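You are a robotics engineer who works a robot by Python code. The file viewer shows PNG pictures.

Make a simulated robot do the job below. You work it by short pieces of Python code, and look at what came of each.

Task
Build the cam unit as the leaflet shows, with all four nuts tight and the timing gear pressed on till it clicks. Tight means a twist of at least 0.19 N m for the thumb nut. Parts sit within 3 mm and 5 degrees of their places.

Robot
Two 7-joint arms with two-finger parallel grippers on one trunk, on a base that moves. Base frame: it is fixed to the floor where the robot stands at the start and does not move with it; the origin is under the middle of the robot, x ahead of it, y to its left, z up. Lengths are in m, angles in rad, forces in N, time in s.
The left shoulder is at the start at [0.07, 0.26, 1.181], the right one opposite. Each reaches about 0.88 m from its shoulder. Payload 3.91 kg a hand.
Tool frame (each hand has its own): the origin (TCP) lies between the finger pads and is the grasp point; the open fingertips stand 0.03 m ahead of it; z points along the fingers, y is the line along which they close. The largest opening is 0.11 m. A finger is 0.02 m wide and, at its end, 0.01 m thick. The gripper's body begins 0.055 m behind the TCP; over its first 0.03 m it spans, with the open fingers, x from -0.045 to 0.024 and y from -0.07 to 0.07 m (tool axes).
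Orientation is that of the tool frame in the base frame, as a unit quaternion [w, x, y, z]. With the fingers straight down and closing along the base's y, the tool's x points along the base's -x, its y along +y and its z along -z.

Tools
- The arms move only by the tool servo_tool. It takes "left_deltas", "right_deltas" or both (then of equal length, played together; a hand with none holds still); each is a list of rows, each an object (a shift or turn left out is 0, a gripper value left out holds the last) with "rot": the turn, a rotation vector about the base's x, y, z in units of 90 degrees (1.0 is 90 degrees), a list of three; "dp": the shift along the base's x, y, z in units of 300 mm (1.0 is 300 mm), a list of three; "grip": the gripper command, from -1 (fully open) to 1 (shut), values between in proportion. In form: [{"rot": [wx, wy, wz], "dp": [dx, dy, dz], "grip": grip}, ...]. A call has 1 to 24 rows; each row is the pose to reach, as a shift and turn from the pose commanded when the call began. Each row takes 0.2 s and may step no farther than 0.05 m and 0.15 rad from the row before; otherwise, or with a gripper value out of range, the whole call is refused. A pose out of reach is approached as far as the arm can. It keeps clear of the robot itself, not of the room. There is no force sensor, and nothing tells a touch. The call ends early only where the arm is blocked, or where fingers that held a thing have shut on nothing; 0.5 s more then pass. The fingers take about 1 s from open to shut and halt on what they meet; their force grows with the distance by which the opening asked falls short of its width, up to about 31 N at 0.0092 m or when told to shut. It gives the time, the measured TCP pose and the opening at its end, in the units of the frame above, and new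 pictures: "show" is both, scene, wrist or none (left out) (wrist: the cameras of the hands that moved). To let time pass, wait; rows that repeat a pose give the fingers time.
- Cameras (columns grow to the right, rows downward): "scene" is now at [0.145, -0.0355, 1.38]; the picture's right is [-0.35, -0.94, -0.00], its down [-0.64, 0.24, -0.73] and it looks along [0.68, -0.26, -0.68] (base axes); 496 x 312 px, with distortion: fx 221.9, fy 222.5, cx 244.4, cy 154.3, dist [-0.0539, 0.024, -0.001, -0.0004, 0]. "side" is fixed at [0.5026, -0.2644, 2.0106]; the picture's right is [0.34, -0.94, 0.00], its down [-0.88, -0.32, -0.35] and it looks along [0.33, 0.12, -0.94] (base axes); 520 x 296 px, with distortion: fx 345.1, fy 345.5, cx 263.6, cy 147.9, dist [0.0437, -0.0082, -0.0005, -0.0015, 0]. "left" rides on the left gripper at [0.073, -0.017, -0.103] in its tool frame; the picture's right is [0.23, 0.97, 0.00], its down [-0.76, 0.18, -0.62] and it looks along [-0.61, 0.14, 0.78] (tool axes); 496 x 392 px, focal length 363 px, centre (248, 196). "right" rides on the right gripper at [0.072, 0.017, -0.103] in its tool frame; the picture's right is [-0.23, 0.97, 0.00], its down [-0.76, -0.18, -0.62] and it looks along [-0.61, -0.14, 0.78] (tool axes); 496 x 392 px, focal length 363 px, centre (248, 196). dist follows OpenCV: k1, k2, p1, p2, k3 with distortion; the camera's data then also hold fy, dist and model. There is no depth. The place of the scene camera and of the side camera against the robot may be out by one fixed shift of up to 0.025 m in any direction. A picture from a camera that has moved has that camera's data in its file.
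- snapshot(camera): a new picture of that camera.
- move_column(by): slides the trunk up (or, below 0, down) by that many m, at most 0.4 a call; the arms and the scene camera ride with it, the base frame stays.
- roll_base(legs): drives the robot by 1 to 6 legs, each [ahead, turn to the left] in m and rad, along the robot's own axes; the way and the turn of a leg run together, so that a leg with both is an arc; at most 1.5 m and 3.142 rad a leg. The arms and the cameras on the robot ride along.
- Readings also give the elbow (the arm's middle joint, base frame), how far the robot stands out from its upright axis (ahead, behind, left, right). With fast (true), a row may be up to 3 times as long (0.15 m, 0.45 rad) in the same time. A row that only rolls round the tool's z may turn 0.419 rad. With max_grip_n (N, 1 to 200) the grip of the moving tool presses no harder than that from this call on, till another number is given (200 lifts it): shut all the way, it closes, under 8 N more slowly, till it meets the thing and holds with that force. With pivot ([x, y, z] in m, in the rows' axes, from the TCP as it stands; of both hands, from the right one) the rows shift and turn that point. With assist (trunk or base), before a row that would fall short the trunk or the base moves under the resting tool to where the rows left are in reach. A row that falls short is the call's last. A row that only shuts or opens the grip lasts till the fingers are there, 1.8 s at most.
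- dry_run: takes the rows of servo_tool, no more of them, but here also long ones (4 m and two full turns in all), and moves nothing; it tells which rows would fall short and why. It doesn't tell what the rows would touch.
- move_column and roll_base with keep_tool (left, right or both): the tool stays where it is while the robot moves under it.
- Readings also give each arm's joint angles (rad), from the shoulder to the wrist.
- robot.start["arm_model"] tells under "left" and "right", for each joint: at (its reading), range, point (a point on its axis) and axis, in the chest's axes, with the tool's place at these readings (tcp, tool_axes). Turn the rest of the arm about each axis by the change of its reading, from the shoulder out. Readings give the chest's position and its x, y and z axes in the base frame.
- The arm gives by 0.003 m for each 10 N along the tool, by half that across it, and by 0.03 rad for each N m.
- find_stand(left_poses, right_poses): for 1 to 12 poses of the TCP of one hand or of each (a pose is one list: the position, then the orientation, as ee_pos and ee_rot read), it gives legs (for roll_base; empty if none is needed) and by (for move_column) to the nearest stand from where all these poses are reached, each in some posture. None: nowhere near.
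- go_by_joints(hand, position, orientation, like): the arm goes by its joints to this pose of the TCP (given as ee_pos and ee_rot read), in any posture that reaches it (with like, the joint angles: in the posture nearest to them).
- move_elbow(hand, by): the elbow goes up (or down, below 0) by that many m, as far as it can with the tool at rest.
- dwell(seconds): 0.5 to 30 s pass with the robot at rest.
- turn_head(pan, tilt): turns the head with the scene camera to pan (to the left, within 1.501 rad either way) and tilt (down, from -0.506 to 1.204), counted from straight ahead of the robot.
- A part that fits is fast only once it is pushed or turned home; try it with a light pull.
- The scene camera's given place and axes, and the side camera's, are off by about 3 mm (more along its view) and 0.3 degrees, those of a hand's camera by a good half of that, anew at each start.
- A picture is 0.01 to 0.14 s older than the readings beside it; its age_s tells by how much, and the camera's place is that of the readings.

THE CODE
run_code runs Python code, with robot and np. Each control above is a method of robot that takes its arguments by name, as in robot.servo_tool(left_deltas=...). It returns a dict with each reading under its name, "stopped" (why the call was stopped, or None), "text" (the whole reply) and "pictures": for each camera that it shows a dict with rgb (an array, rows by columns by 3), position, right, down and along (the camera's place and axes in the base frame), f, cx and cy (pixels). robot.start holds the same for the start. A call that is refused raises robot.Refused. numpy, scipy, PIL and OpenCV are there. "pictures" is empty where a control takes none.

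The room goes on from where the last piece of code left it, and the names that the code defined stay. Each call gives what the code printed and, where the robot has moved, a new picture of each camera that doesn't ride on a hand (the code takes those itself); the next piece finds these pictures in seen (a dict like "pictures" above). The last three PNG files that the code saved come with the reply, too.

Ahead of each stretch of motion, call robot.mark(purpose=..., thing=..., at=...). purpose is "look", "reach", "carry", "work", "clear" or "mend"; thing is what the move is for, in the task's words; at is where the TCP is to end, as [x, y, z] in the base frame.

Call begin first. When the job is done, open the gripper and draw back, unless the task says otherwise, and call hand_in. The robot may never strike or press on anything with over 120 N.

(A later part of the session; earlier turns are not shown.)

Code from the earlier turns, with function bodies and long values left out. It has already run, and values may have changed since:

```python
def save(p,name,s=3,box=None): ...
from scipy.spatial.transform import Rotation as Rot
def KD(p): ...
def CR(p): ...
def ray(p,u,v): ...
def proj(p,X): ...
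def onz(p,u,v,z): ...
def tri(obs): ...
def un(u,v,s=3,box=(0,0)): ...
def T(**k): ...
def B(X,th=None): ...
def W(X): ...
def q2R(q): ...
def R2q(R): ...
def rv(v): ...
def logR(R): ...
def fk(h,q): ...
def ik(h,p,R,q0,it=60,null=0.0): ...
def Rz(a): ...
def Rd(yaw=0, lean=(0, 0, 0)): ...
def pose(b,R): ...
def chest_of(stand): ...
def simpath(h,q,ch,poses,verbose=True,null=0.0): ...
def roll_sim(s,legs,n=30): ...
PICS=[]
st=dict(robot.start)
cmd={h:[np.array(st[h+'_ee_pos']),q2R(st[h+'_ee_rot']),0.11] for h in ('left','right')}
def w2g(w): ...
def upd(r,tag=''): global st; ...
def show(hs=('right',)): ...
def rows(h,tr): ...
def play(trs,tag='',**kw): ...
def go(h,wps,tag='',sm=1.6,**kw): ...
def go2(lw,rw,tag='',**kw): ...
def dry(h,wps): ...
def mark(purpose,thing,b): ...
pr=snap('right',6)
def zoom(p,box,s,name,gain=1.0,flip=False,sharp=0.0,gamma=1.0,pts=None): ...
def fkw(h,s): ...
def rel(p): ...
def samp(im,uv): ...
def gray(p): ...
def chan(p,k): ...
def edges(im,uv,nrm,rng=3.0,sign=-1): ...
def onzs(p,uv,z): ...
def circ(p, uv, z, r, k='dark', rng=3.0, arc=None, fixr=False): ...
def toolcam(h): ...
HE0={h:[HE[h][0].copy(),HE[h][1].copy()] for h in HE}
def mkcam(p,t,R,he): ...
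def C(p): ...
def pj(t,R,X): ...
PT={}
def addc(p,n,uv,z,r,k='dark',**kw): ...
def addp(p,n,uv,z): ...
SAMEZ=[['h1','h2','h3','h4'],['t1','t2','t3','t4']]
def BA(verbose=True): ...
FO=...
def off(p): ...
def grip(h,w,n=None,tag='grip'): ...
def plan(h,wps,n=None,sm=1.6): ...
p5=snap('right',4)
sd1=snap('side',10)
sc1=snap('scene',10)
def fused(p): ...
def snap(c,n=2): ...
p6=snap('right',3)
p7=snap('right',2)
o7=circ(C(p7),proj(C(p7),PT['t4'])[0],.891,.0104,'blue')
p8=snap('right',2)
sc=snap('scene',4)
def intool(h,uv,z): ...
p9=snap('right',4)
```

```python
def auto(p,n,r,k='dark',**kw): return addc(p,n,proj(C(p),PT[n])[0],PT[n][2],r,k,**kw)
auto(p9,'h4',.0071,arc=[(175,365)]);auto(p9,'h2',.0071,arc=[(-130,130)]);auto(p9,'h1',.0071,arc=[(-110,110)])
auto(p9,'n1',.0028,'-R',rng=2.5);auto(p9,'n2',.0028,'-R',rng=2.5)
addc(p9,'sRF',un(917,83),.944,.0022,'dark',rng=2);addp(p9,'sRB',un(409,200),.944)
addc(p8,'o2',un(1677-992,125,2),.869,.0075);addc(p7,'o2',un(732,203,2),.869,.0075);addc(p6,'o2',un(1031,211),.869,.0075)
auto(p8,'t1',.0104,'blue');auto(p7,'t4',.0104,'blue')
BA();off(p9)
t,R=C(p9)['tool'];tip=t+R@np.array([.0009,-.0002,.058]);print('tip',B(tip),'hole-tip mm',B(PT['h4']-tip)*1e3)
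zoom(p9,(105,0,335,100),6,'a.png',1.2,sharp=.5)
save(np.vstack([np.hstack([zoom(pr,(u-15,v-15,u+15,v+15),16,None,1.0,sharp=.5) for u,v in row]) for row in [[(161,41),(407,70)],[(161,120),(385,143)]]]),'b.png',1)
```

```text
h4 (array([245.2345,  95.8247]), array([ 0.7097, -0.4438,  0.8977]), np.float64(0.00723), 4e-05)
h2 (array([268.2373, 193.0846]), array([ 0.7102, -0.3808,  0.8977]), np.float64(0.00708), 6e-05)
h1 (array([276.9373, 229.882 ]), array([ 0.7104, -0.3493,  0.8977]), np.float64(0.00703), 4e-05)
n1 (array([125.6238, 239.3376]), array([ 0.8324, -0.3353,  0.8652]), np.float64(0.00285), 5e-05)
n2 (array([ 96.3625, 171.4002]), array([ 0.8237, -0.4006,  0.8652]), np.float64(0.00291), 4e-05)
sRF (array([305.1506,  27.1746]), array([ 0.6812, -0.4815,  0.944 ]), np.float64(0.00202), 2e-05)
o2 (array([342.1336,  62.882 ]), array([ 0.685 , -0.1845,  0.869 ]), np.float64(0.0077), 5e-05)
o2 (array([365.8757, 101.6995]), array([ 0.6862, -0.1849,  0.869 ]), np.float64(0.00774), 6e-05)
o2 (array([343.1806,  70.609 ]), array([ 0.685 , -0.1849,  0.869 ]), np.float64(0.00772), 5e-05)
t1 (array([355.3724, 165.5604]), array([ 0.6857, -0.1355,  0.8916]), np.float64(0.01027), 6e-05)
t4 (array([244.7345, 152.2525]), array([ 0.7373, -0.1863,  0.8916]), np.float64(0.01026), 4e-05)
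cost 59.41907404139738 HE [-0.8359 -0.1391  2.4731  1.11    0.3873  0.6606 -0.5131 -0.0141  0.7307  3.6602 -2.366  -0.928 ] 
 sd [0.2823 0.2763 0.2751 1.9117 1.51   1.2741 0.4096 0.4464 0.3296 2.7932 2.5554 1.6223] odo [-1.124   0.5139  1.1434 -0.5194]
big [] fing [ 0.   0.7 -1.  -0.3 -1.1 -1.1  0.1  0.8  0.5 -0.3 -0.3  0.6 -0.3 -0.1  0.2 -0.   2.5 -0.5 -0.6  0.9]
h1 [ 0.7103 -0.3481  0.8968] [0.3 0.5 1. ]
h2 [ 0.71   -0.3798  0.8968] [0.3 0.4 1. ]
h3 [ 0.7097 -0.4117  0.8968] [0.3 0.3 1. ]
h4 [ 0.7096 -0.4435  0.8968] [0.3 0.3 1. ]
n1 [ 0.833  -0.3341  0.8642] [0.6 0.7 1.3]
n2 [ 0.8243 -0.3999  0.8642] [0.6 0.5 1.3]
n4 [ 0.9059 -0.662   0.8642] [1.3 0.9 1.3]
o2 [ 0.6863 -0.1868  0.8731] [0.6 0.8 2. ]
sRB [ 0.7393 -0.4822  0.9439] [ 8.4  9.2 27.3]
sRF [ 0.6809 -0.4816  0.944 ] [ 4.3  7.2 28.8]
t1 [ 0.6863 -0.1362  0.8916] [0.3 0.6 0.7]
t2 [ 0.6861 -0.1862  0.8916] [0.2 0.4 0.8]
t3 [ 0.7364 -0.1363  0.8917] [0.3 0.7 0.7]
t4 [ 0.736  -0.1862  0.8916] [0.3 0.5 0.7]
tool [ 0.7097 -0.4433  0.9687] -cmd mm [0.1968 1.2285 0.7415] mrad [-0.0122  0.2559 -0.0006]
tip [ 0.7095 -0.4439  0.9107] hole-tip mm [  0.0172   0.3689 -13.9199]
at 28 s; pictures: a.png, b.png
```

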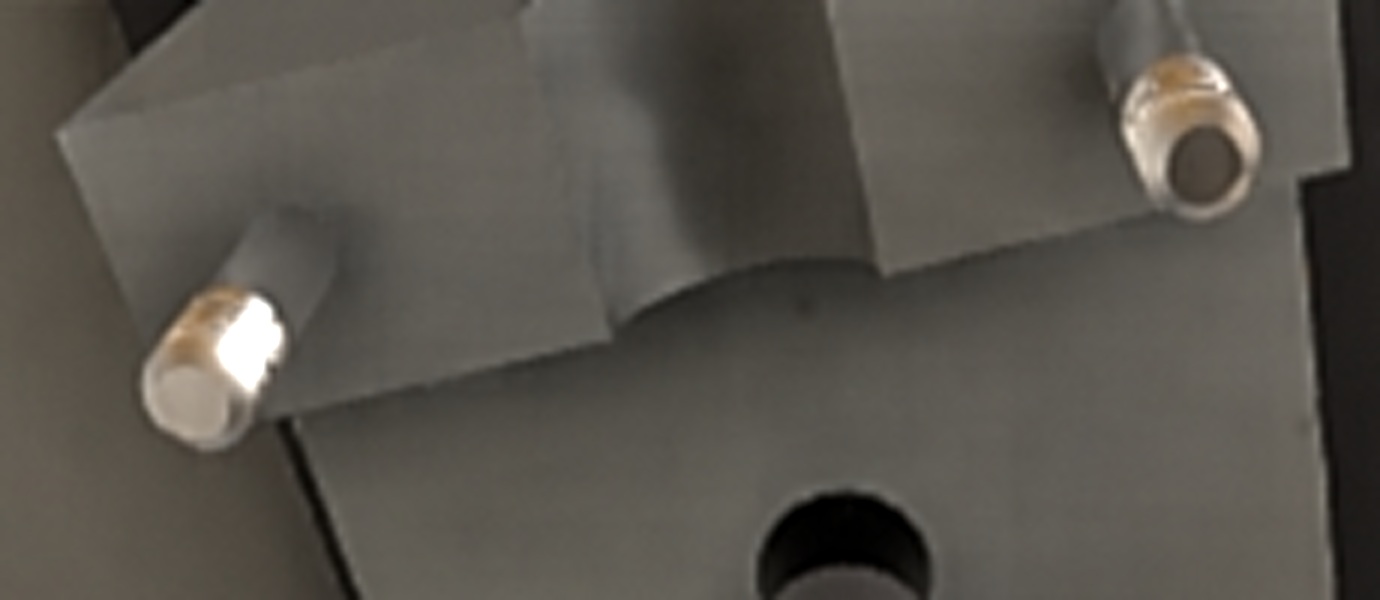

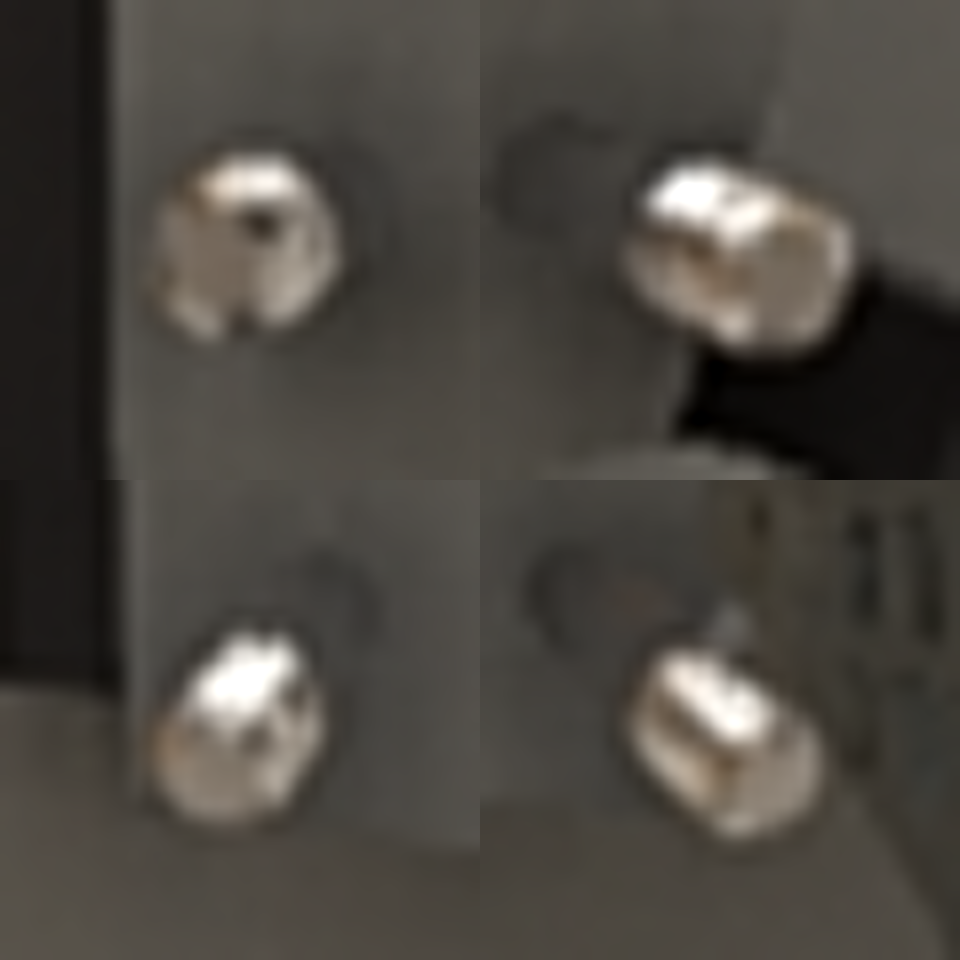

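```python
addp(p9,'sRB',un(190,400,6,(105,0)),.944)
addp(pr,'sRF',un(222,255,16,(146,26)),.944);addp(pr,'sLF',un(788-480,277,16,(392,55)),.944);addp(pr,'sRB',un(218,762-480,16,(146,105)),.944);addp(pr,'sLB',un(765-480,778-480,16,(370,128)),.944)
addp(p5,'sLF',un(982,1008,8,(200,100)),.944)
SAMEZ.append(['sRF','sRB','sLF','sLB'])
def headpx(p,uv): 
    t,R=C(p)['tool'];return circ(C(p),uv,t[2]-.018,.0103,'blue')[0]
go('right',[((.7094,-.4442,.949),None,None,.006)],'enter t4')
p10=snap('right',2);off(p10);d=headpx(p10,o7[0])-o7[0];print(d)
if np.hypot(*d)<1.5:
    go('right',[((.7094,-.4442,.9278),None,None,.008)],'in t4')
p11=snap('right',2);off(p11);print(headpx(p11,o7[0])-o7[0])
save(np.hstack([p10['rgb'][:260,100:400],p11['rgb'][:260,100:400]]),'a.png',3)
```

```text
right t 29.4 tcp [ 0.7107 -0.444   0.95  ] err mm [1.3 0.2 1. ] rot err mrad [-0.4  0.6  1.2] w 0.0236 
   q [1.766, 0.599, -2.175, 2.25, -1.075, -0.164, 1.546] elbow [ 0.7106 -0.651   1.3273] chest [ 0.3169 -0.1933  1.2816]
tool [ 0.7099 -0.4431  0.9495] -cmd mm [0.4789 1.0877 0.4597] mrad [-0.2276  0.0581 -0.275 ]
[ 0.0098 -0.0972]
right t 30.6 tcp [ 0.7098 -0.4436  0.9279] err mm [0.4 0.6 0.1] rot err mrad [-0.4  0.6  1.2] w 0.0236 
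   q [1.712, 0.592, -2.183, 2.215, -1.059, -0.204, 1.518] elbow [ 0.7118 -0.647   1.3124] chest [ 0.317  -0.1934  1.2816]
tool [ 0.7097 -0.4427  0.9283] -cmd mm [0.2616 1.463  0.4536] mrad [-0.3227  1.2479  0.552 ]
[ 0.0358 -0.0777]
at 31 s; pictures: scene, side, a.png
```

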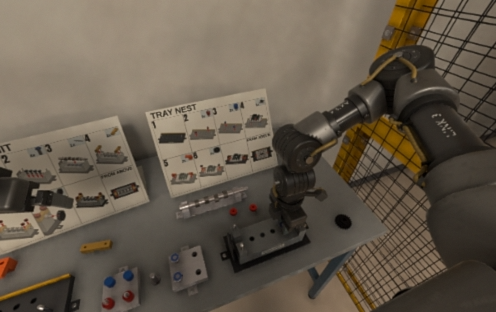

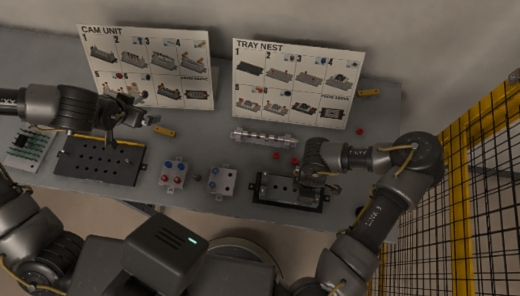

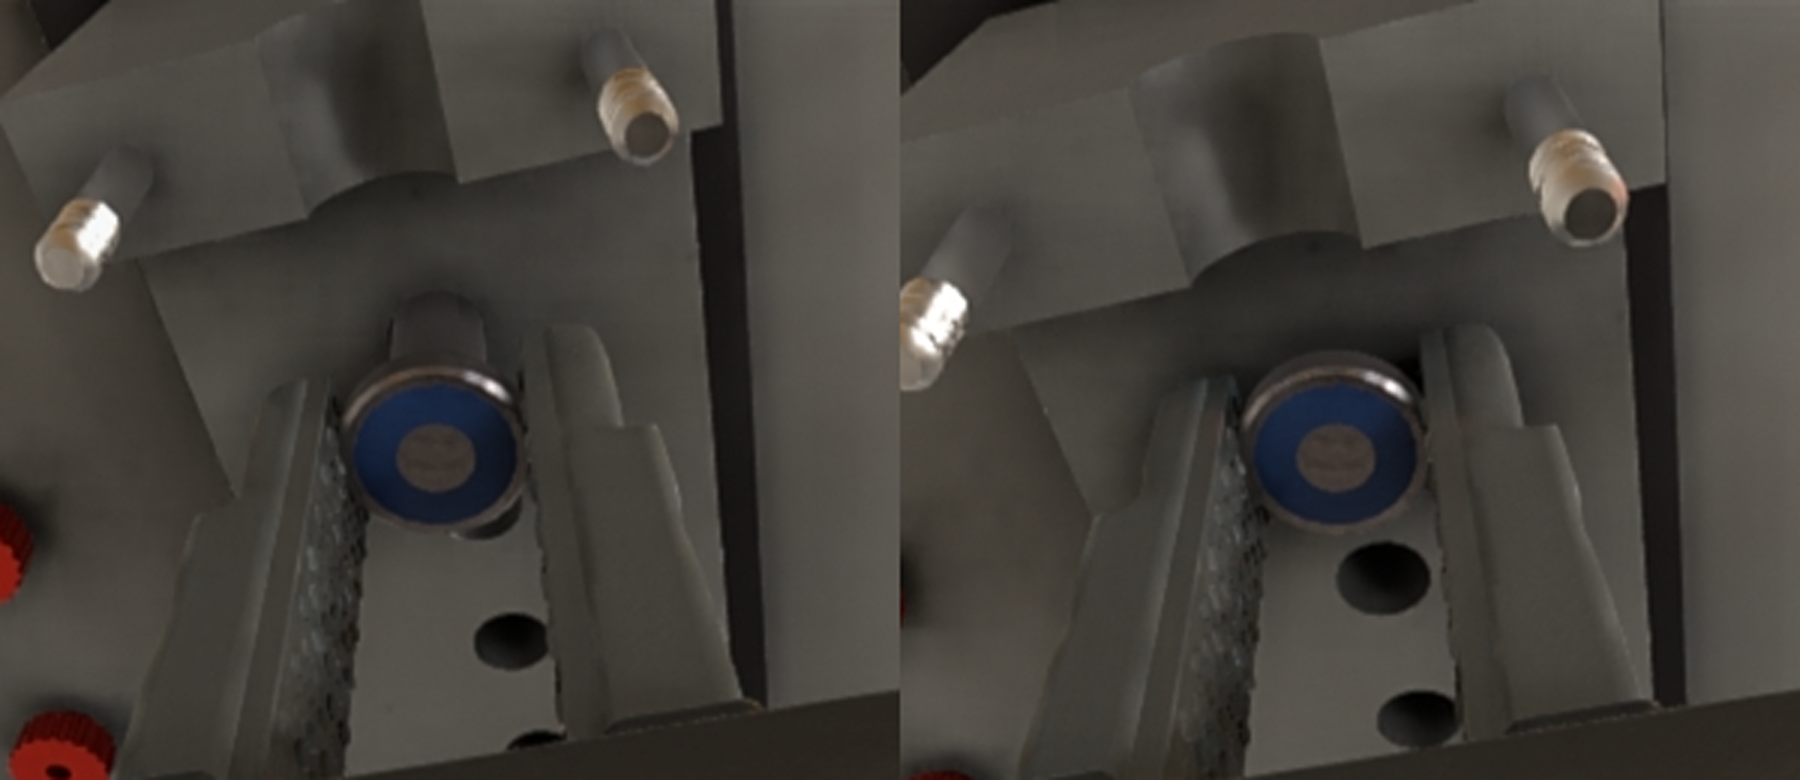

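```python
mark('clear','tappet',(.7094,-.4442,.98))
grip('right',.04,200)
p12=snap('right',3)
for p in (p10,p11,p12): addc(p,'sRF',un(*((648,134) if p is p10 else (690,215)),3,(100,0)),.944,.002,'dark',rng=2)
addp(p10,'sRB',un(63,264,3,(100,0)),.944)
auto(p10,'h2',.0071,arc=[(-130,130)])
for p in (p11,p12): auto(p,'h3',.0071);auto(p,'h2',.0071,arc=[(-60,200)])
BA();off(p12)
for z in (.899,.902,.905,.908): print(circ(C(p12),proj(C(p12),np.r_[PT['h4'][:2],.903])[0],z,.0102,'blue',rng=5))
save(p12,'a.png',2)
```

```text
right t 31.2 tcp [ 0.7096 -0.4436  0.9279] err mm [0.2 0.6 0.1] rot err mrad [-1.7  2.2  1.2] w 0.0399 
   q [1.712, 0.592, -2.183, 2.215, -1.059, -0.206, 1.52] elbow [ 0.7118 -0.647   1.3124] chest [ 0.3168 -0.1933  1.2816]
sRF (array([315.0054,  44.5995]), array([ 0.6808, -0.4815,  0.944 ]), np.float64(0.00207), 2e-05)
sRF (array([329.666 ,  71.0659]), array([ 0.6804, -0.4812,  0.944 ]), np.float64(0.00206), 2e-05)
sRF (array([328.5695,  71.1432]), array([ 0.6806, -0.4812,  0.944 ]), np.float64(0.00206), 2e-05)
h2 (array([270.133 , 213.6909]), array([ 0.7101, -0.3801,  0.8968]), np.float64(0.00716), 3e-05)
h3 (array([260.6421, 192.7607]), array([ 0.7094, -0.4123,  0.8968]), np.float64(0.00722), 4e-05)
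h2 (array([272.5445, 239.4107]), array([ 0.7096, -0.3808,  0.8968]), np.float64(0.00723), 0.00013)
h3 (array([260.3157, 192.8596]), array([ 0.7095, -0.4123,  0.8968]), np.float64(0.00721), 6e-05)
h2 (array([272.3712, 239.4794]), array([ 0.7097, -0.3808,  0.8968]), np.float64(0.0072), 7e-05)
cost 65.62008320895512 HE [-0.8291 -0.0955  2.466   1.0672  0.1254  0.7534 -0.4142 -0.0164  0.7852  2.918  -2.4788 -1.0982] 
 sd [0.2644 0.2633 0.2689 1.7487 1.4394 1.1676 0.4026 0.4419 0.3257 2.7222 2.5341 1.6173] odo [-1.5336  0.7174  0.9511 -0.5165]
big [] fing [ 0.1  0.7 -1.  -0.3 -1.1 -1.1  0.1  0.8  0.5 -0.4 -0.3  0.6 -0.2 -0.1  0.2 -0.   2.5 -0.5 -0.6  1. ]
h1 [ 0.7103 -0.3478  0.8961] [0.2 0.4 0.6]
h2 [ 0.71   -0.3796  0.896 ] [0.2 0.4 0.6]
h3 [ 0.7098 -0.4115  0.8961] [0.2 0.3 0.6]
h4 [ 0.7096 -0.4434  0.8961] [0.3 0.3 0.6]
n1 [ 0.8335 -0.3338  0.8634] [0.5 0.6 1. ]
n2 [ 0.8247 -0.3997  0.8634] [0.5 0.4 1. ]
n4 [ 0.9064 -0.6625  0.8634] [1.  0.7 1. ]
o2 [ 0.6863 -0.1868  0.8731] [0.6 0.8 2. ]
sLB [ 0.7384 -0.3081  0.9485] [0.5 0.7 0.7]
sLF [ 0.6827 -0.3078  0.9484] [0.3 0.7 0.7]
sRB [ 0.7373 -0.4837  0.9485] [0.4 0.3 0.7]
sRF [ 0.6813 -0.483   0.9485] [0.3 0.3 0.7]
t1 [ 0.6863 -0.1362  0.8916] [0.3 0.6 0.7]
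t2 [ 0.6861 -0.1861  0.8916] [0.2 0.4 0.7]
t3 [ 0.7364 -0.1363  0.8916] [0.3 0.7 0.7]
t4 [ 0.736  -0.1861  0.8916] [0.3 0.5 0.7]
tool [ 0.7097 -0.4428  0.9286] -cmd mm [0.3165 1.3823 0.8184] mrad [-0.6413  0.7072 -0.455 ]
(array([244.4453, 139.206 ]), array([ 0.7101, -0.4427,  0.899 ]), np.float64(0.01049), 4e-05)
(array([244.4455, 139.2097]), array([ 0.7097, -0.4444,  0.902 ]), np.float64(0.01025), 4e-05)
(array([244.4442, 139.2019]), array([ 0.7093, -0.4461,  0.905 ]), np.float64(0.01001), 4e-05)
(array([244.4296, 139.2031]), array([ 0.7089, -0.4477,  0.908 ]), np.float64(0.00977), 3e-05)
at 31 s; pictures: scene, side, a.png
```

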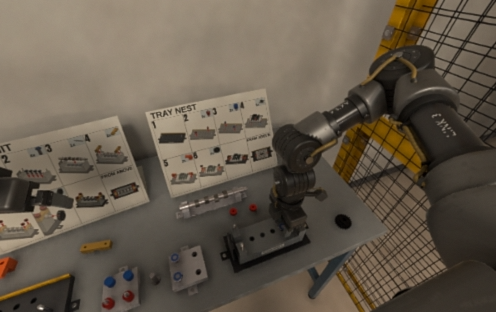

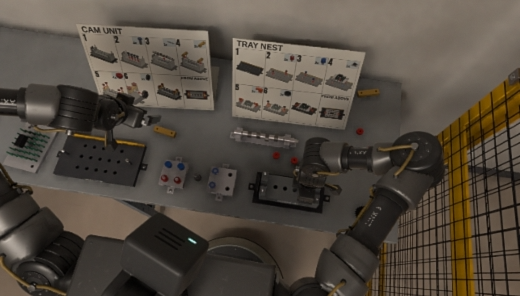

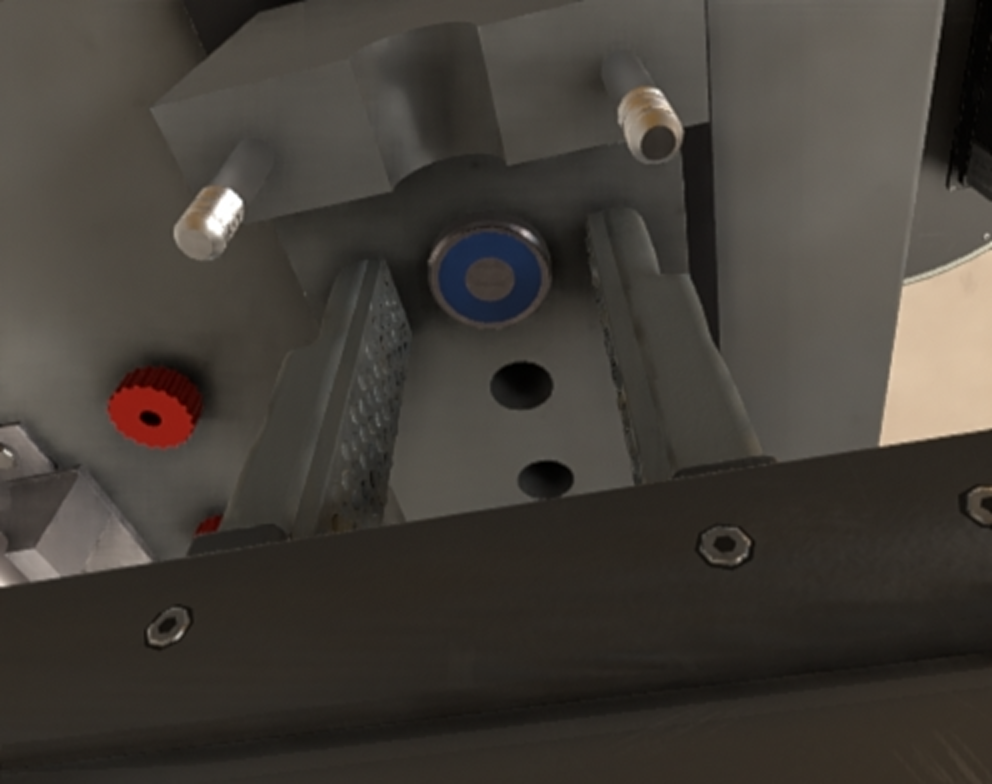

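```python
def fetch_tappet(tn,hn):
    b=B(cmd['right'][0]);t=B(PT[tn])+[-.0001,-.0007,0];h=B(PT[hn])
    mark('reach','tappet',(t[0],t[1],.908))
    go('right',[((b[0],b[1],.97),None,None,.03),(((2*b[0]+t[0])/3,min(b[1]+.05,-.345),1.012),None,None,.038),(((b[0]+2*t[0])/3,-.25,1.012),None,None,.04),((t[0],t[1]-.012,.98),None,None,.038),((t[0],t[1],.95),None,None,.022),((t[0],t[1],.908),None,None,.014)],'reach '+tn,sm=2.2)
    p=snap('right',1);o=circ(C(p),proj(C(p),PT[tn])[0],.8916,.0103,'blue');e=intool('right',o[0],.0175);print('head in tool',e)
    assert abs(e[0])<.003 and abs(e[1])<.002
    grip('right',0.0,20)
    p=snap('right',1);uv=headpx(p,o[0]);e=intool('right',uv,.0175);print('head in tool',e)
    assert st['right_width']>.021
    mark('carry','tappet',(h[0],h[1],.928))
    g=(h[0]-.0003+e[1],h[1]-.0012+e[0])
    go('right',[((t[0],t[1],.958),None,None,.012),((t[0],t[1],.985),None,None,.025),(((2*t[0]+h[0])/3,-.225,1.03),None,None,.037),(((t[0]+2*h[0])/3,-.325,1.03),None,None,.037),((g[0],g[1]+.012,1.005),None,None,.03),((g[0],g[1],.964),None,None,.016)],'carry '+tn,sm=2.2)
    p=snap('right',3);uv2=headpx(p,uv);print('slip px',uv2-uv)
    return p,uv2
def aim_tappet(p,uv,hn,zt=.0175):
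    o=auto(p,hn,.0072,arc=[(185,355)],fixr=True);t,R=C(p)['tool'];e=intool('right',uv,zt);tip=t+R@(e+[0,0,.04])
    d=o[1]-B(tip);print('hole-tip mm',d*1e3);return d
p,uv=fetch_tappet('t3','h3');d=aim_tappet(p,uv,'h3');save(p,'a.png',2)
```

```text
right t 35.0 tcp [ 0.7369 -0.1381  0.9075] err mm [ 0.7 -1.2 -0.5] rot err mrad [-1.7  2.2  1.2] w 0.0399 
   q [1.628, -0.234, -2.072, 1.592, -1.051, 0.051, 1.812] elbow [ 0.7456 -0.3448  1.2865] chest [ 0.3184 -0.1942  1.2815]
head in tool [-0.0008 -0.      0.0175]
right t 36.1 tcp [ 0.7377 -0.1354  0.9099] err mm [1.4 1.6 1.9] rot err mrad [-1.7  2.2  1.2] w 0.0236 
   q [1.628, -0.236, -2.07, 1.59, -1.052, 0.054, 1.81] elbow [ 0.7481 -0.3413  1.286 ] chest [ 0.3184 -0.1942  1.2815]
head in tool [-0.0002 -0.0001  0.0175]
right t 40.3 tcp [ 0.7103 -0.4114  0.963 ] err mm [ 0.9  1.5 -1. ] rot err mrad [-1.7  2.2  1.2] w 0.0236 
   q [1.778, 0.513, -2.117, 2.262, -1.108, -0.124, 1.655] elbow [ 0.7218 -0.6218  1.335 ] chest [ 0.3184 -0.1944  1.282 ]
slip px [-0.012  -0.1774]
h3 (array([245.2688,  98.3969]), array([ 0.71  , -0.4121,  0.8961]), 0.0072, 5e-05)
hole-tip mm [  0.004   -1.12   -10.0817]
at 40 s; pictures: scene, side, a.png
```

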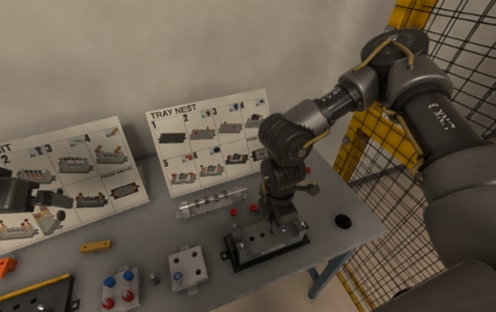

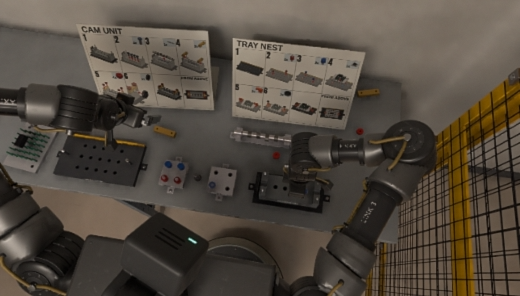

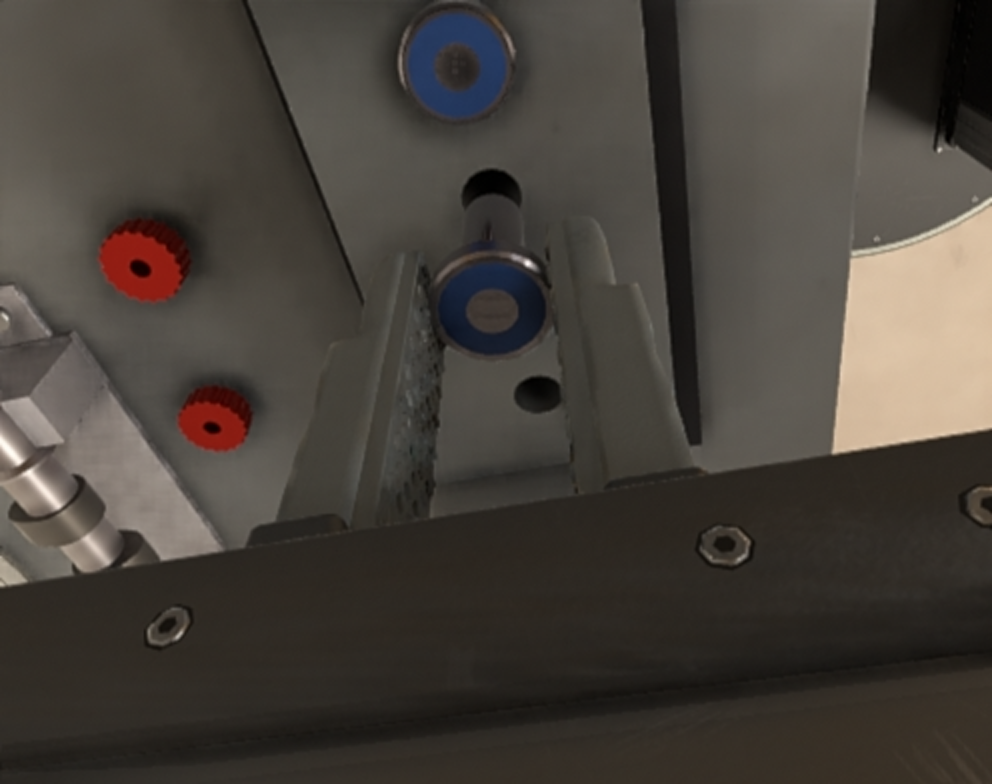

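```python
auto(p,'n1',.0028,'-R',rng=2.5);auto(p,'n2',.0028,'-R',rng=2.5);auto(p,'h1',.0071,arc=[(-130,130)]);BA(False);d=aim_tappet(p,uv,'h3');p13=p
def insert_tappet(d,uv,zc=.9278):
    b=B(cmd['right'][0]);g=b[:2]+d[:2]
    go('right',[((g[0],g[1],b[2]-.003),None,None,.003),((g[0],g[1],zc+.021),None,None,.005),((g[0],g[1],zc),None,None,.008)],'insert')
    p=snap('right',1);s=headpx(p,uv)-uv;print('slip',s);assert np.hypot(*s)<2
    mark('clear','tappet',(g[0],g[1],.97))
    grip('right',.04,200)
    return snap('right',2)
def seated(p,hn): print('seated',circ(C(p),proj(C(p),np.r_[PT[hn][:2],.902])[0],.902,.0102,'blue',rng=5))
q=insert_tappet(d,uv);seated(q,'h3');save(q,'b.png',2)
p,uv=fetch_tappet('t1','h2');d=aim_tappet(p,uv,'h2');save(p,'a.png',2)
```

```text
n1 (array([105.5626, 213.4573]), array([ 0.8332, -0.3348,  0.8634]), np.float64(0.00285), 7e-05)
n2 (array([ 69.7433, 133.8474]), array([ 0.8246, -0.4004,  0.8634]), np.float64(0.003), 3e-05)
h1 (array([268.6166, 197.0746]), array([ 0.7105, -0.3486,  0.8961]), np.float64(0.00713), 7e-05)
cost 67.40386518004193 HE [-0.8358 -0.0831  2.4658  1.0882  0.0462  0.7144 -0.4079 -0.0244  0.7905  2.8549 -2.4416 -1.097 ] 
 sd [0.2612 0.262  0.2677 1.7213 1.4282 1.1638 0.4021 0.4411 0.3255 2.7175 2.5293 1.6168] odo [-1.5763  0.6943  0.9885 -0.5168]
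big [] fing [ 0.1  0.7 -1.  -0.3 -1.1 -1.1  0.1  0.8  0.5 -0.4 -0.3  0.6 -0.2 -0.1  0.2 -0.   2.5 -0.5 -0.6  1. ]
h3 (array([245.265 ,  98.3438]), array([ 0.7099, -0.4116,  0.8959]), 0.0072, 5e-05)
hole-tip mm [  0.056   -0.9203 -10.6114]
right t 42.1 tcp [ 0.7104 -0.4137  0.9283] err mm [0.9 0.1 0.5] rot err mrad [ 3.6 -1.2  1.2] w 0.0236 
   q [1.686, 0.511, -2.138, 2.206, -1.084, -0.202, 1.599] elbow [ 0.7265 -0.6206  1.3042] chest [ 0.3184 -0.1939  1.282 ]
slip [-0.0363  0.0347]
right t 42.9 tcp [ 0.7099 -0.414   0.9285] err mm [ 0.4 -0.1  0.7] rot err mrad [ 1.1  1.9 -1.6] w 0.0397 
   q [1.686, 0.513, -2.14, 2.208, -1.084, -0.204, 1.599] elbow [ 0.726  -0.6227  1.305 ] chest [ 0.3184 -0.1942  1.282 ]
seated (array([245.097 , 144.6842]), array([ 0.7099, -0.4126,  0.902 ]), np.float64(0.01018), 3e-05)
right t 46.6 tcp [ 0.6857 -0.1357  0.908 ] err mm [-0.5  1.1  0. ] rot err mrad [1.1 1.9 1.2] w 0.0397 
   q [1.637, -0.26, -2.058, 1.756, -1.054, -0.021, 1.979] elbow [ 0.7468 -0.3331  1.2896] chest [ 0.317  -0.1941  1.2796]
head in tool [-0.0003 -0.0003  0.0175]
right t 47.7 tcp [ 0.686  -0.136   0.9076] err mm [-0.3  0.9 -0.4] rot err mrad [1.1 1.9 1.2] w 0.024 
   q [1.635, -0.26, -2.058, 1.754, -1.056, -0.021, 1.977] elbow [ 0.7443 -0.3345  1.2887] chest [ 0.317  -0.1941  1.2796]
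head in tool [-0.0001 -0.0002  0.0175]
right t 51.7 tcp [ 0.7111 -0.3809  0.9643] err mm [1.5 0.  0.3] rot err mrad [1.1 1.9 1.2] w 0.024 
   q [1.761, 0.428, -2.08, 2.241, -1.117, -0.113, 1.726] elbow [ 0.7383 -0.5896  1.3337] chest [ 0.3183 -0.1935  1.2812]
slip px [ 0.0228 -0.1961]
h2 (array([245.9302, 100.1515]), array([ 0.7102, -0.3794,  0.8959]), 0.0072, 4e-05)
hole-tip mm [ -0.1568   0.0788 -10.518 ]
at 52 s; pictures: scene, side, b.png, a.png
```

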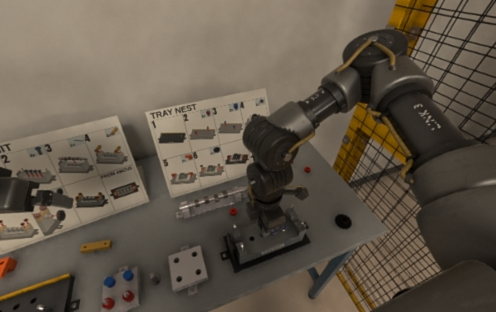

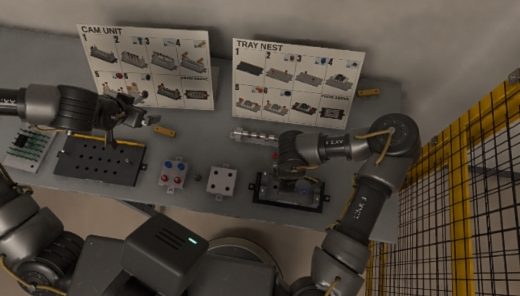

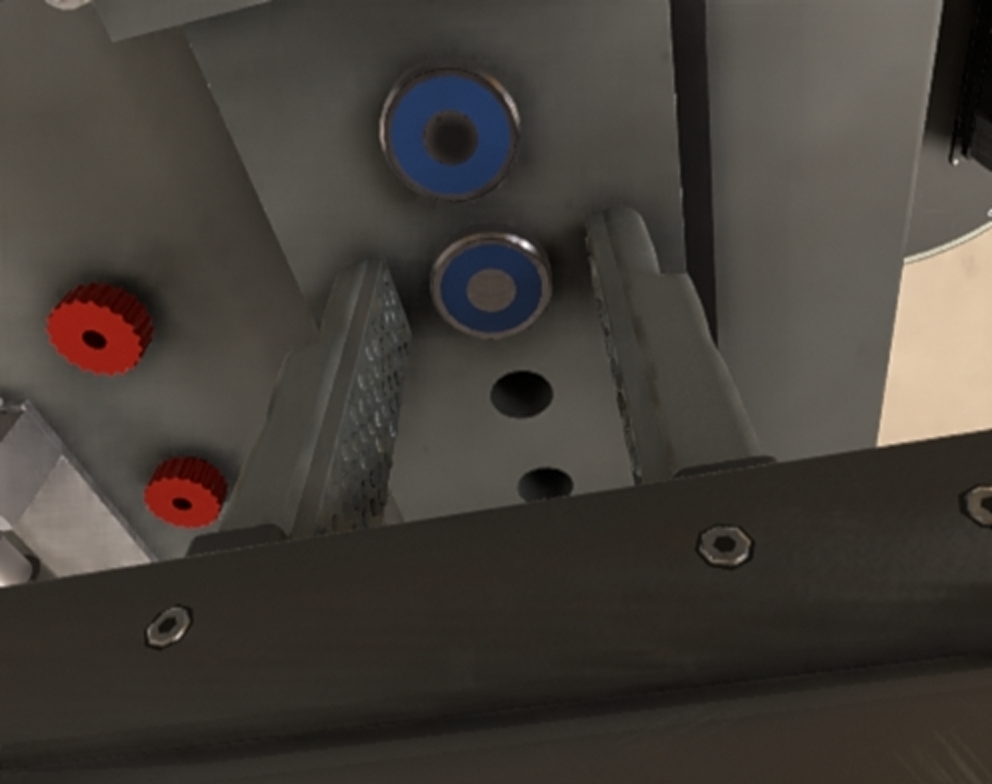

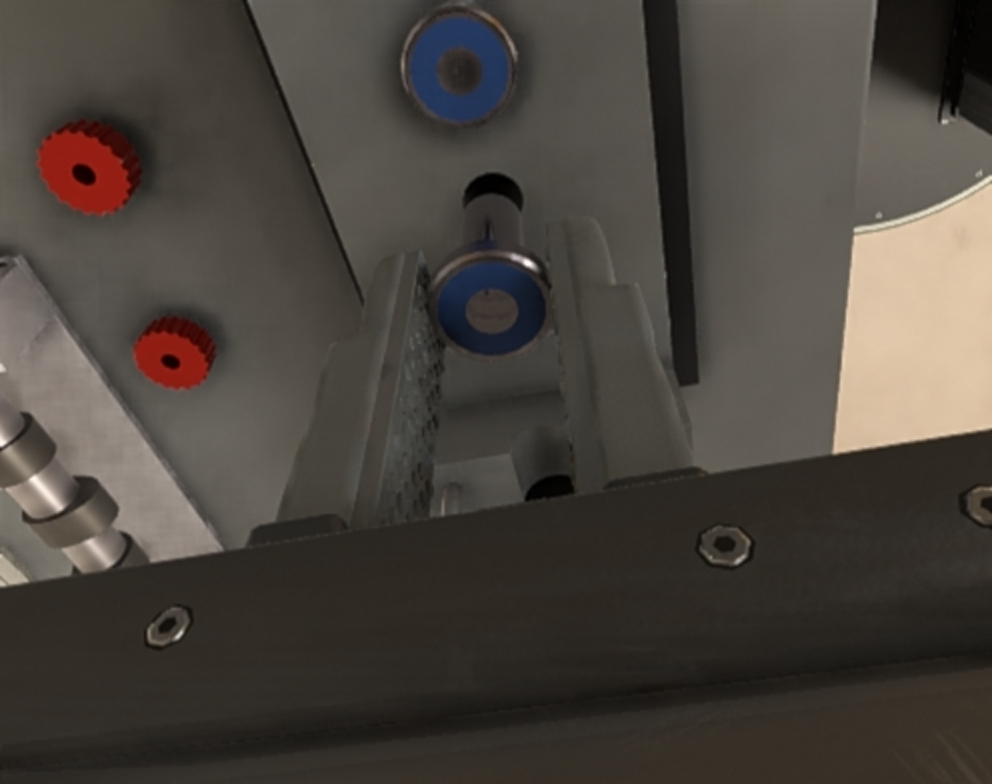

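```python
p14=p;q=insert_tappet(d,uv);seated(q,'h2');p15=q
def chest(): return np.array(st['chest position']),np.array(st['chest axes']).T
def sim(h,poses,**k): return simpath(h,st[h+'_joint angles'],chest(),poses,**k)
# fallen tappet, relative to neighbours in the fixed cameras
for cam,a,b,box,s in [(sd1,(546,306),(747,418),(150,150),12),(sc1,(632,442),(911,450),(95,235),11)]:
    print(B(onz(cam,*un(*a,s,box),.889)-onz(cam,*un(*b,s,box),.8916)+PT['t1']))
sim('left',[('pre',(.708,-.078,.97),Rd(-90)),('pick',(.708,-.078,.905),Rd(-90)),('up',(.708,-.078,.98),Rd(-90)),('hand',(.72,-.14,1.12),Rd(-90,(-90,0,0))),('cap1',(.862,.076,.95),Rd(-100))])
sim('right',[('up',(.71,-.38,1.0),Rd(90)),('pre',(.72,-.26,1.12),Rd(90,(90,0,0))),('hand',(.72,-.215,1.12),Rd(90,(90,0,0))),('back',(.71,-.348,.97),Rd(90))])
save(np.hstack([x['rgb'][:260] for x in PICS if x['cam']=='right' and abs(B(x['cmd']['right'][0])[1]+.137)<.003 and x['cmd']['right'][2]>0]),'a.png',2)
```

```text
right t 53.5 tcp [ 0.7106 -0.3798  0.928 ] err mm [1.2 1.1 0.2] rot err mrad [ 1.1  1.9 -1.6] w 0.024 
   q [1.674, 0.417, -2.107, 2.187, -1.1, -0.192, 1.681] elbow [ 0.7391 -0.5863  1.3042] chest [ 0.3183 -0.1934  1.2812]
slip [-0.0376  0.0356]
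right t 54.3 tcp [ 0.7106 -0.3797  0.928 ] err mm [1.2 1.2 0.2] rot err mrad [-0.4  0.6  1.2] w 0.0399 
   q [1.674, 0.417, -2.107, 2.185, -1.1, -0.192, 1.681] elbow [ 0.7391 -0.5863  1.3042] chest [ 0.3182 -0.1934  1.2812]
seated (array([246.2162, 141.3898]), array([ 0.7101, -0.38  ,  0.902 ]), np.float64(0.01023), 4e-05)
[ 0.7099 -0.0736  0.889 ]
[ 0.7111 -0.0762  0.889 ]
pre      err 0.0000 q [ 1.83  0.2  -2.14  2.2  -1.01 -0.07  1.91] elbow [0.758 0.112 1.363] j5 [ 0.713 -0.08   1.237] lmin -0.080
pick     err 0.0000 q [ 1.68  0.18 -2.21  2.1  -0.97 -0.19  1.83] elbow [0.767 0.105 1.306] j5 [ 0.722 -0.082  1.171] lmin -0.082
up       err 0.0000 q [ 1.86  0.2  -2.12  2.21 -1.01 -0.05  1.92] elbow [0.756 0.114 1.372] j5 [ 0.712 -0.079  1.247] lmin -0.081
hand     err 0.0000 q [ 1.27  0.89 -1.8   2.22  0.15  0.25  1.13] elbow [0.639 0.34  1.197] j5 [0.703 0.125 1.128] lmin -0.070
cap1     err 0.0000 q [ 1.8   0.51 -2.25  1.68 -0.99  0.14  0.97] elbow [0.729 0.228 1.339] j5 [0.852 0.072 1.217] lmin -0.006
up       err 0.0000 q [ 1.84  0.44 -2.04  2.29 -1.15 -0.03  1.78] elbow [ 0.73  -0.592  1.364] j5 [ 0.713 -0.379  1.268] lmin -0.592
pre      err 0.0000 q [ 1.21  0.91 -1.71  2.2   0.08  0.29  1.13] elbow [ 0.621 -0.737  1.188] j5 [ 0.7   -0.524  1.13 ] lmin -0.748
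hand     err 0.0000 q [ 1.21  0.79 -1.7   2.19  0.09  0.18  1.13] elbow [ 0.652 -0.703  1.175] j5 [ 0.708 -0.481  1.126] lmin -0.726
back     err 0.0000 q [ 1.79  0.32 -2.09  2.23 -1.09 -0.09  1.82] elbow [ 0.747 -0.551  1.347] j5 [ 0.717 -0.346  1.237] lmin -0.716
at 54 s; pictures: scene, side, a.png
```

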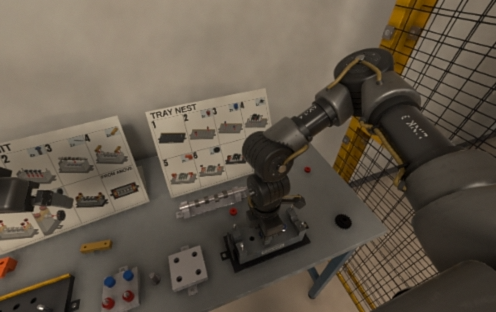

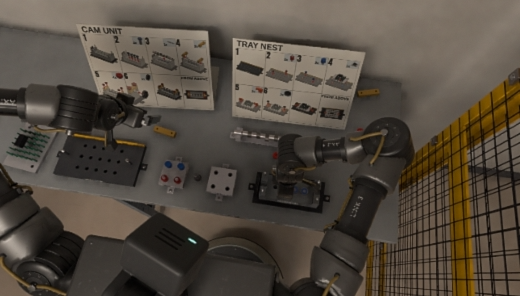

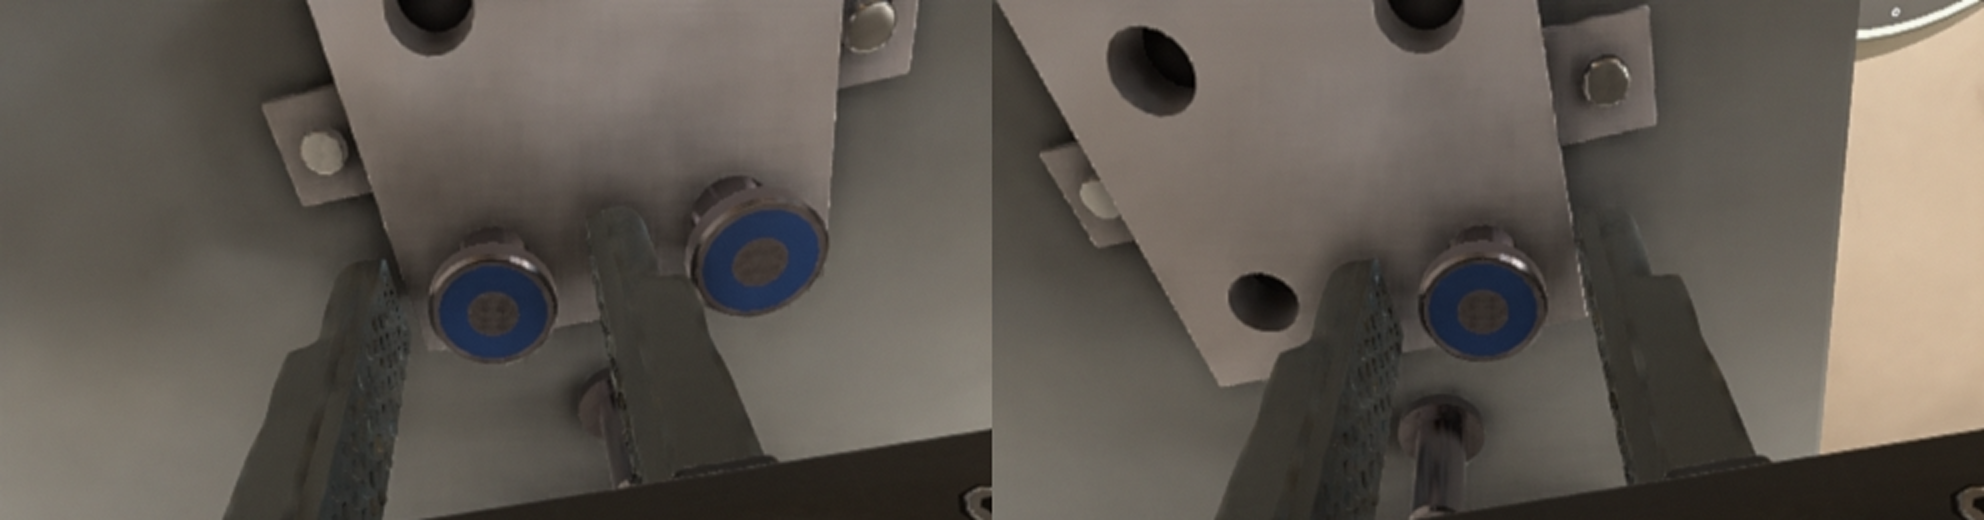

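```python
pt3,pt1=[x for x in PICS if x['cam']=='right' and abs(B(x['cmd']['right'][0])[1]+.137)<.003 and x['cmd']['right'][2]>0]
print(circ(C(pt1),un(1441-992,427,2),.856,.012,'dark',arc=[(150,390)]))
mark('mend','tappet',(.71,-.076,.905))
wp=[((.735,-.04,1.04),Rd(-72,(0,-5,0)),.06,.035),((.710,-.075,.955),Rd(-90),.036,.025)]
dry('left',wp)
go('left',wp,'left pre',sm=2.2)
l1=snap('left',4);save(l1,'a.png');off(l1)
```

```text
(array([224.6547, 212.6781]), array([ 0.7099, -0.0788,  0.856 ]), np.float64(0.01167), 8e-05)
left 14 rows: every row is in reach
left t 57.6 tcp [ 0.709  -0.0766  0.9526] err mm [-1.  -1.6 -2.4] rot err mrad [-2.5  3.1 -4.4] w 0.0371 
   q [1.794, 0.202, -2.157, 2.175, -0.998, -0.105, 1.88] elbow [0.7602 0.1119 1.3492] chest [ 0.3182 -0.1934  1.2807]
tool [ 0.7095 -0.0765  0.953 ] -cmd mm [-0.4777 -1.5044 -1.9922] mrad [-1.9197  2.6406 -3.6871]
at 58 s; pictures: scene, side, a.png
```

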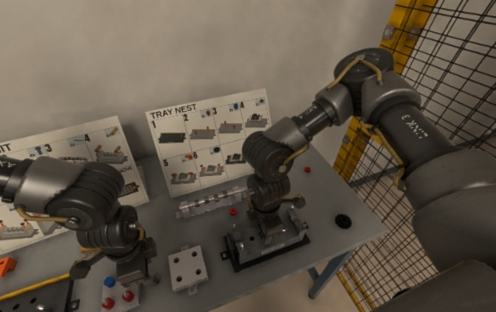

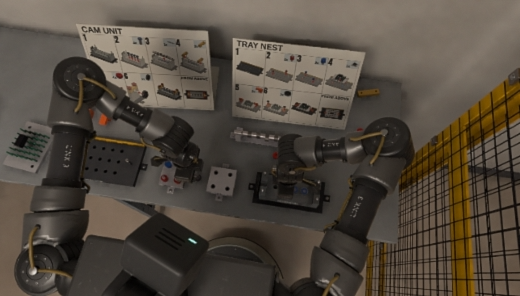

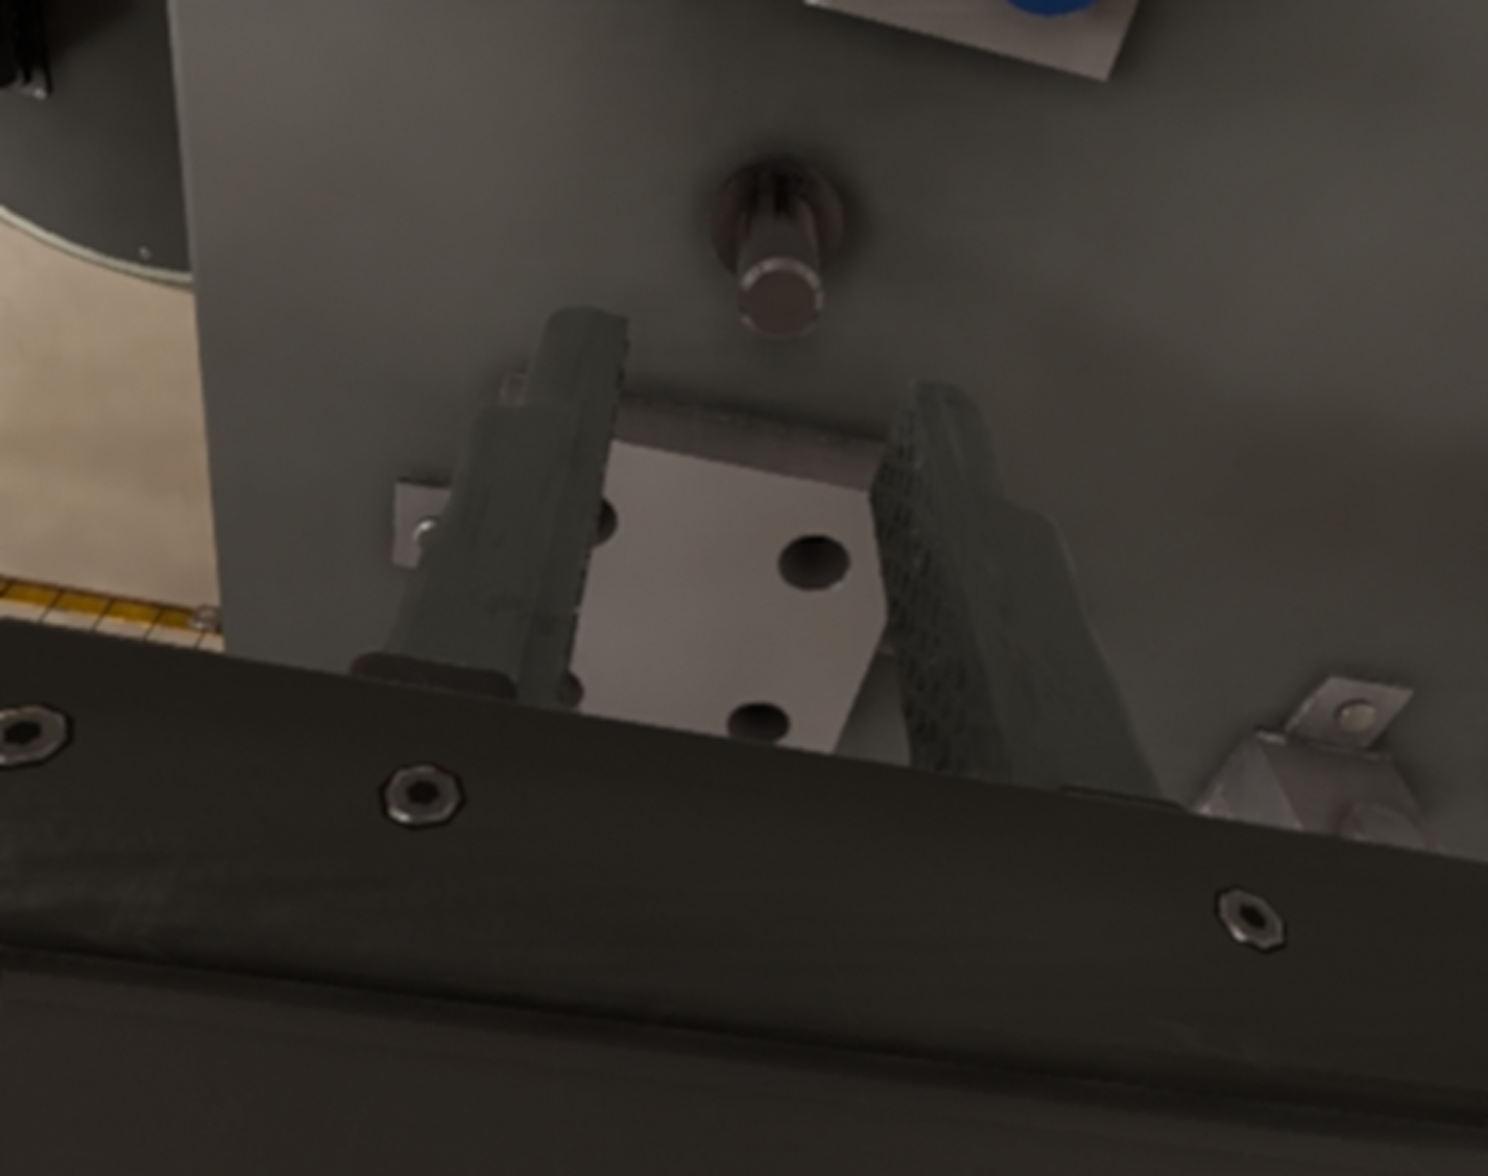

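```python
addc(l1,'o3',un(814,562),.872,.0075);addc(l1,'o4',un(758,724),.872,.0075,arc=[(-30,210)])
addc(pt1,'o3',un(1263-992,301,2),.872,.0075);addc(pt1,'o4',un(1151-992,71,2),.872,.0075);auto(pt1,'t1',.0103,'blue');addc(p8,'o4',un(1485-992,168,2),.872,.0075,arc=[(150,390)])
SAMEZ.append(['o2','o3','o4'])
BA('o');off(l1)
o=circ(C(l1),un(780,301),.890,.0052,'dark',rng=2);print(o)
RL=Rd(-90,(-90,0,0));RR=Rd(90,(90,0,0))
def dry2(lw,rw):
    a=[(W(b),R,.03) for b,R in lw];c=[(W(b),R,.04) for b,R in rw]
    print(robot.dry_run(left_deltas=rows('left',a),right_deltas=rows('right',c))['text'])
dry2([((.71,-.078,.99),Rd(-90)),((.73,-.10,1.11),RL),((.73,-.10,1.11),RL)],[((.71,-.38,1.0),Rd(90)),((.73,-.21,1.11),RR),((.73,-.1705,1.11),RR)])
```

```text
o3 (array([270.7048, 187.3889]), array([ 0.7364, -0.137 ,  0.872 ]), np.float64(0.00737), 7e-05)
o4 (array([252.2537, 241.2305]), array([ 0.7362, -0.1867,  0.872 ]), np.float64(0.00742), 5e-05)
o3 (array([135.3638, 151.2466]), array([ 0.7344, -0.1362,  0.872 ]), np.float64(0.00756), 6e-05)
o4 (array([79.4218, 35.9488]), array([ 0.734 , -0.1855,  0.872 ]), np.float64(0.00762), 4e-05)
t1 (array([244.9799, 155.5492]), array([ 0.6852, -0.1351,  0.8916]), np.float64(0.01032), 5e-05)
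o4 (array([246.3655,  84.1807]), array([ 0.7355, -0.1865,  0.872 ]), np.float64(0.00759), 5e-05)
cost 79.08009526274547 HE [-0.7824 -0.0834  2.3863  1.0152  0.047   0.5154 -0.5858  0.08    0.7346  4.2611 -2.9295 -0.8979] 
 sd [0.2577 0.2529 0.256  1.6662 1.3564 1.1442 0.3698 0.4155 0.3209 2.4845 2.3458 1.5648] odo [-1.2789  1.066   0.7691 -0.5156]
big [] fing [ 0.3  0.6 -0.8 -0.4 -1.2 -1.   0.   0.9  0.5 -0.3 -0.3  0.7 -0.1 -0.1  0.4  0.1  2.6 -0.5 -0.5  1. ]
o2 [ 0.6859 -0.1861  0.8716] [0.3 0.3 0.5]
o3 [ 0.7357 -0.1367  0.8716] [0.3 0.3 0.5]
o4 [ 0.7354 -0.1862  0.8716] [0.2 0.3 0.5]
tool [ 0.709  -0.0763  0.9527] -cmd mm [-1.0446 -1.324  -2.3272] mrad [-1.6686  2.9065 -3.9188]
(array([259.7506, 100.3949]), array([ 0.7125, -0.0742,  0.89  ]), np.float64(0.00552), 6e-05)
every row is in reach
at 58 s; pictures: scene, side
```

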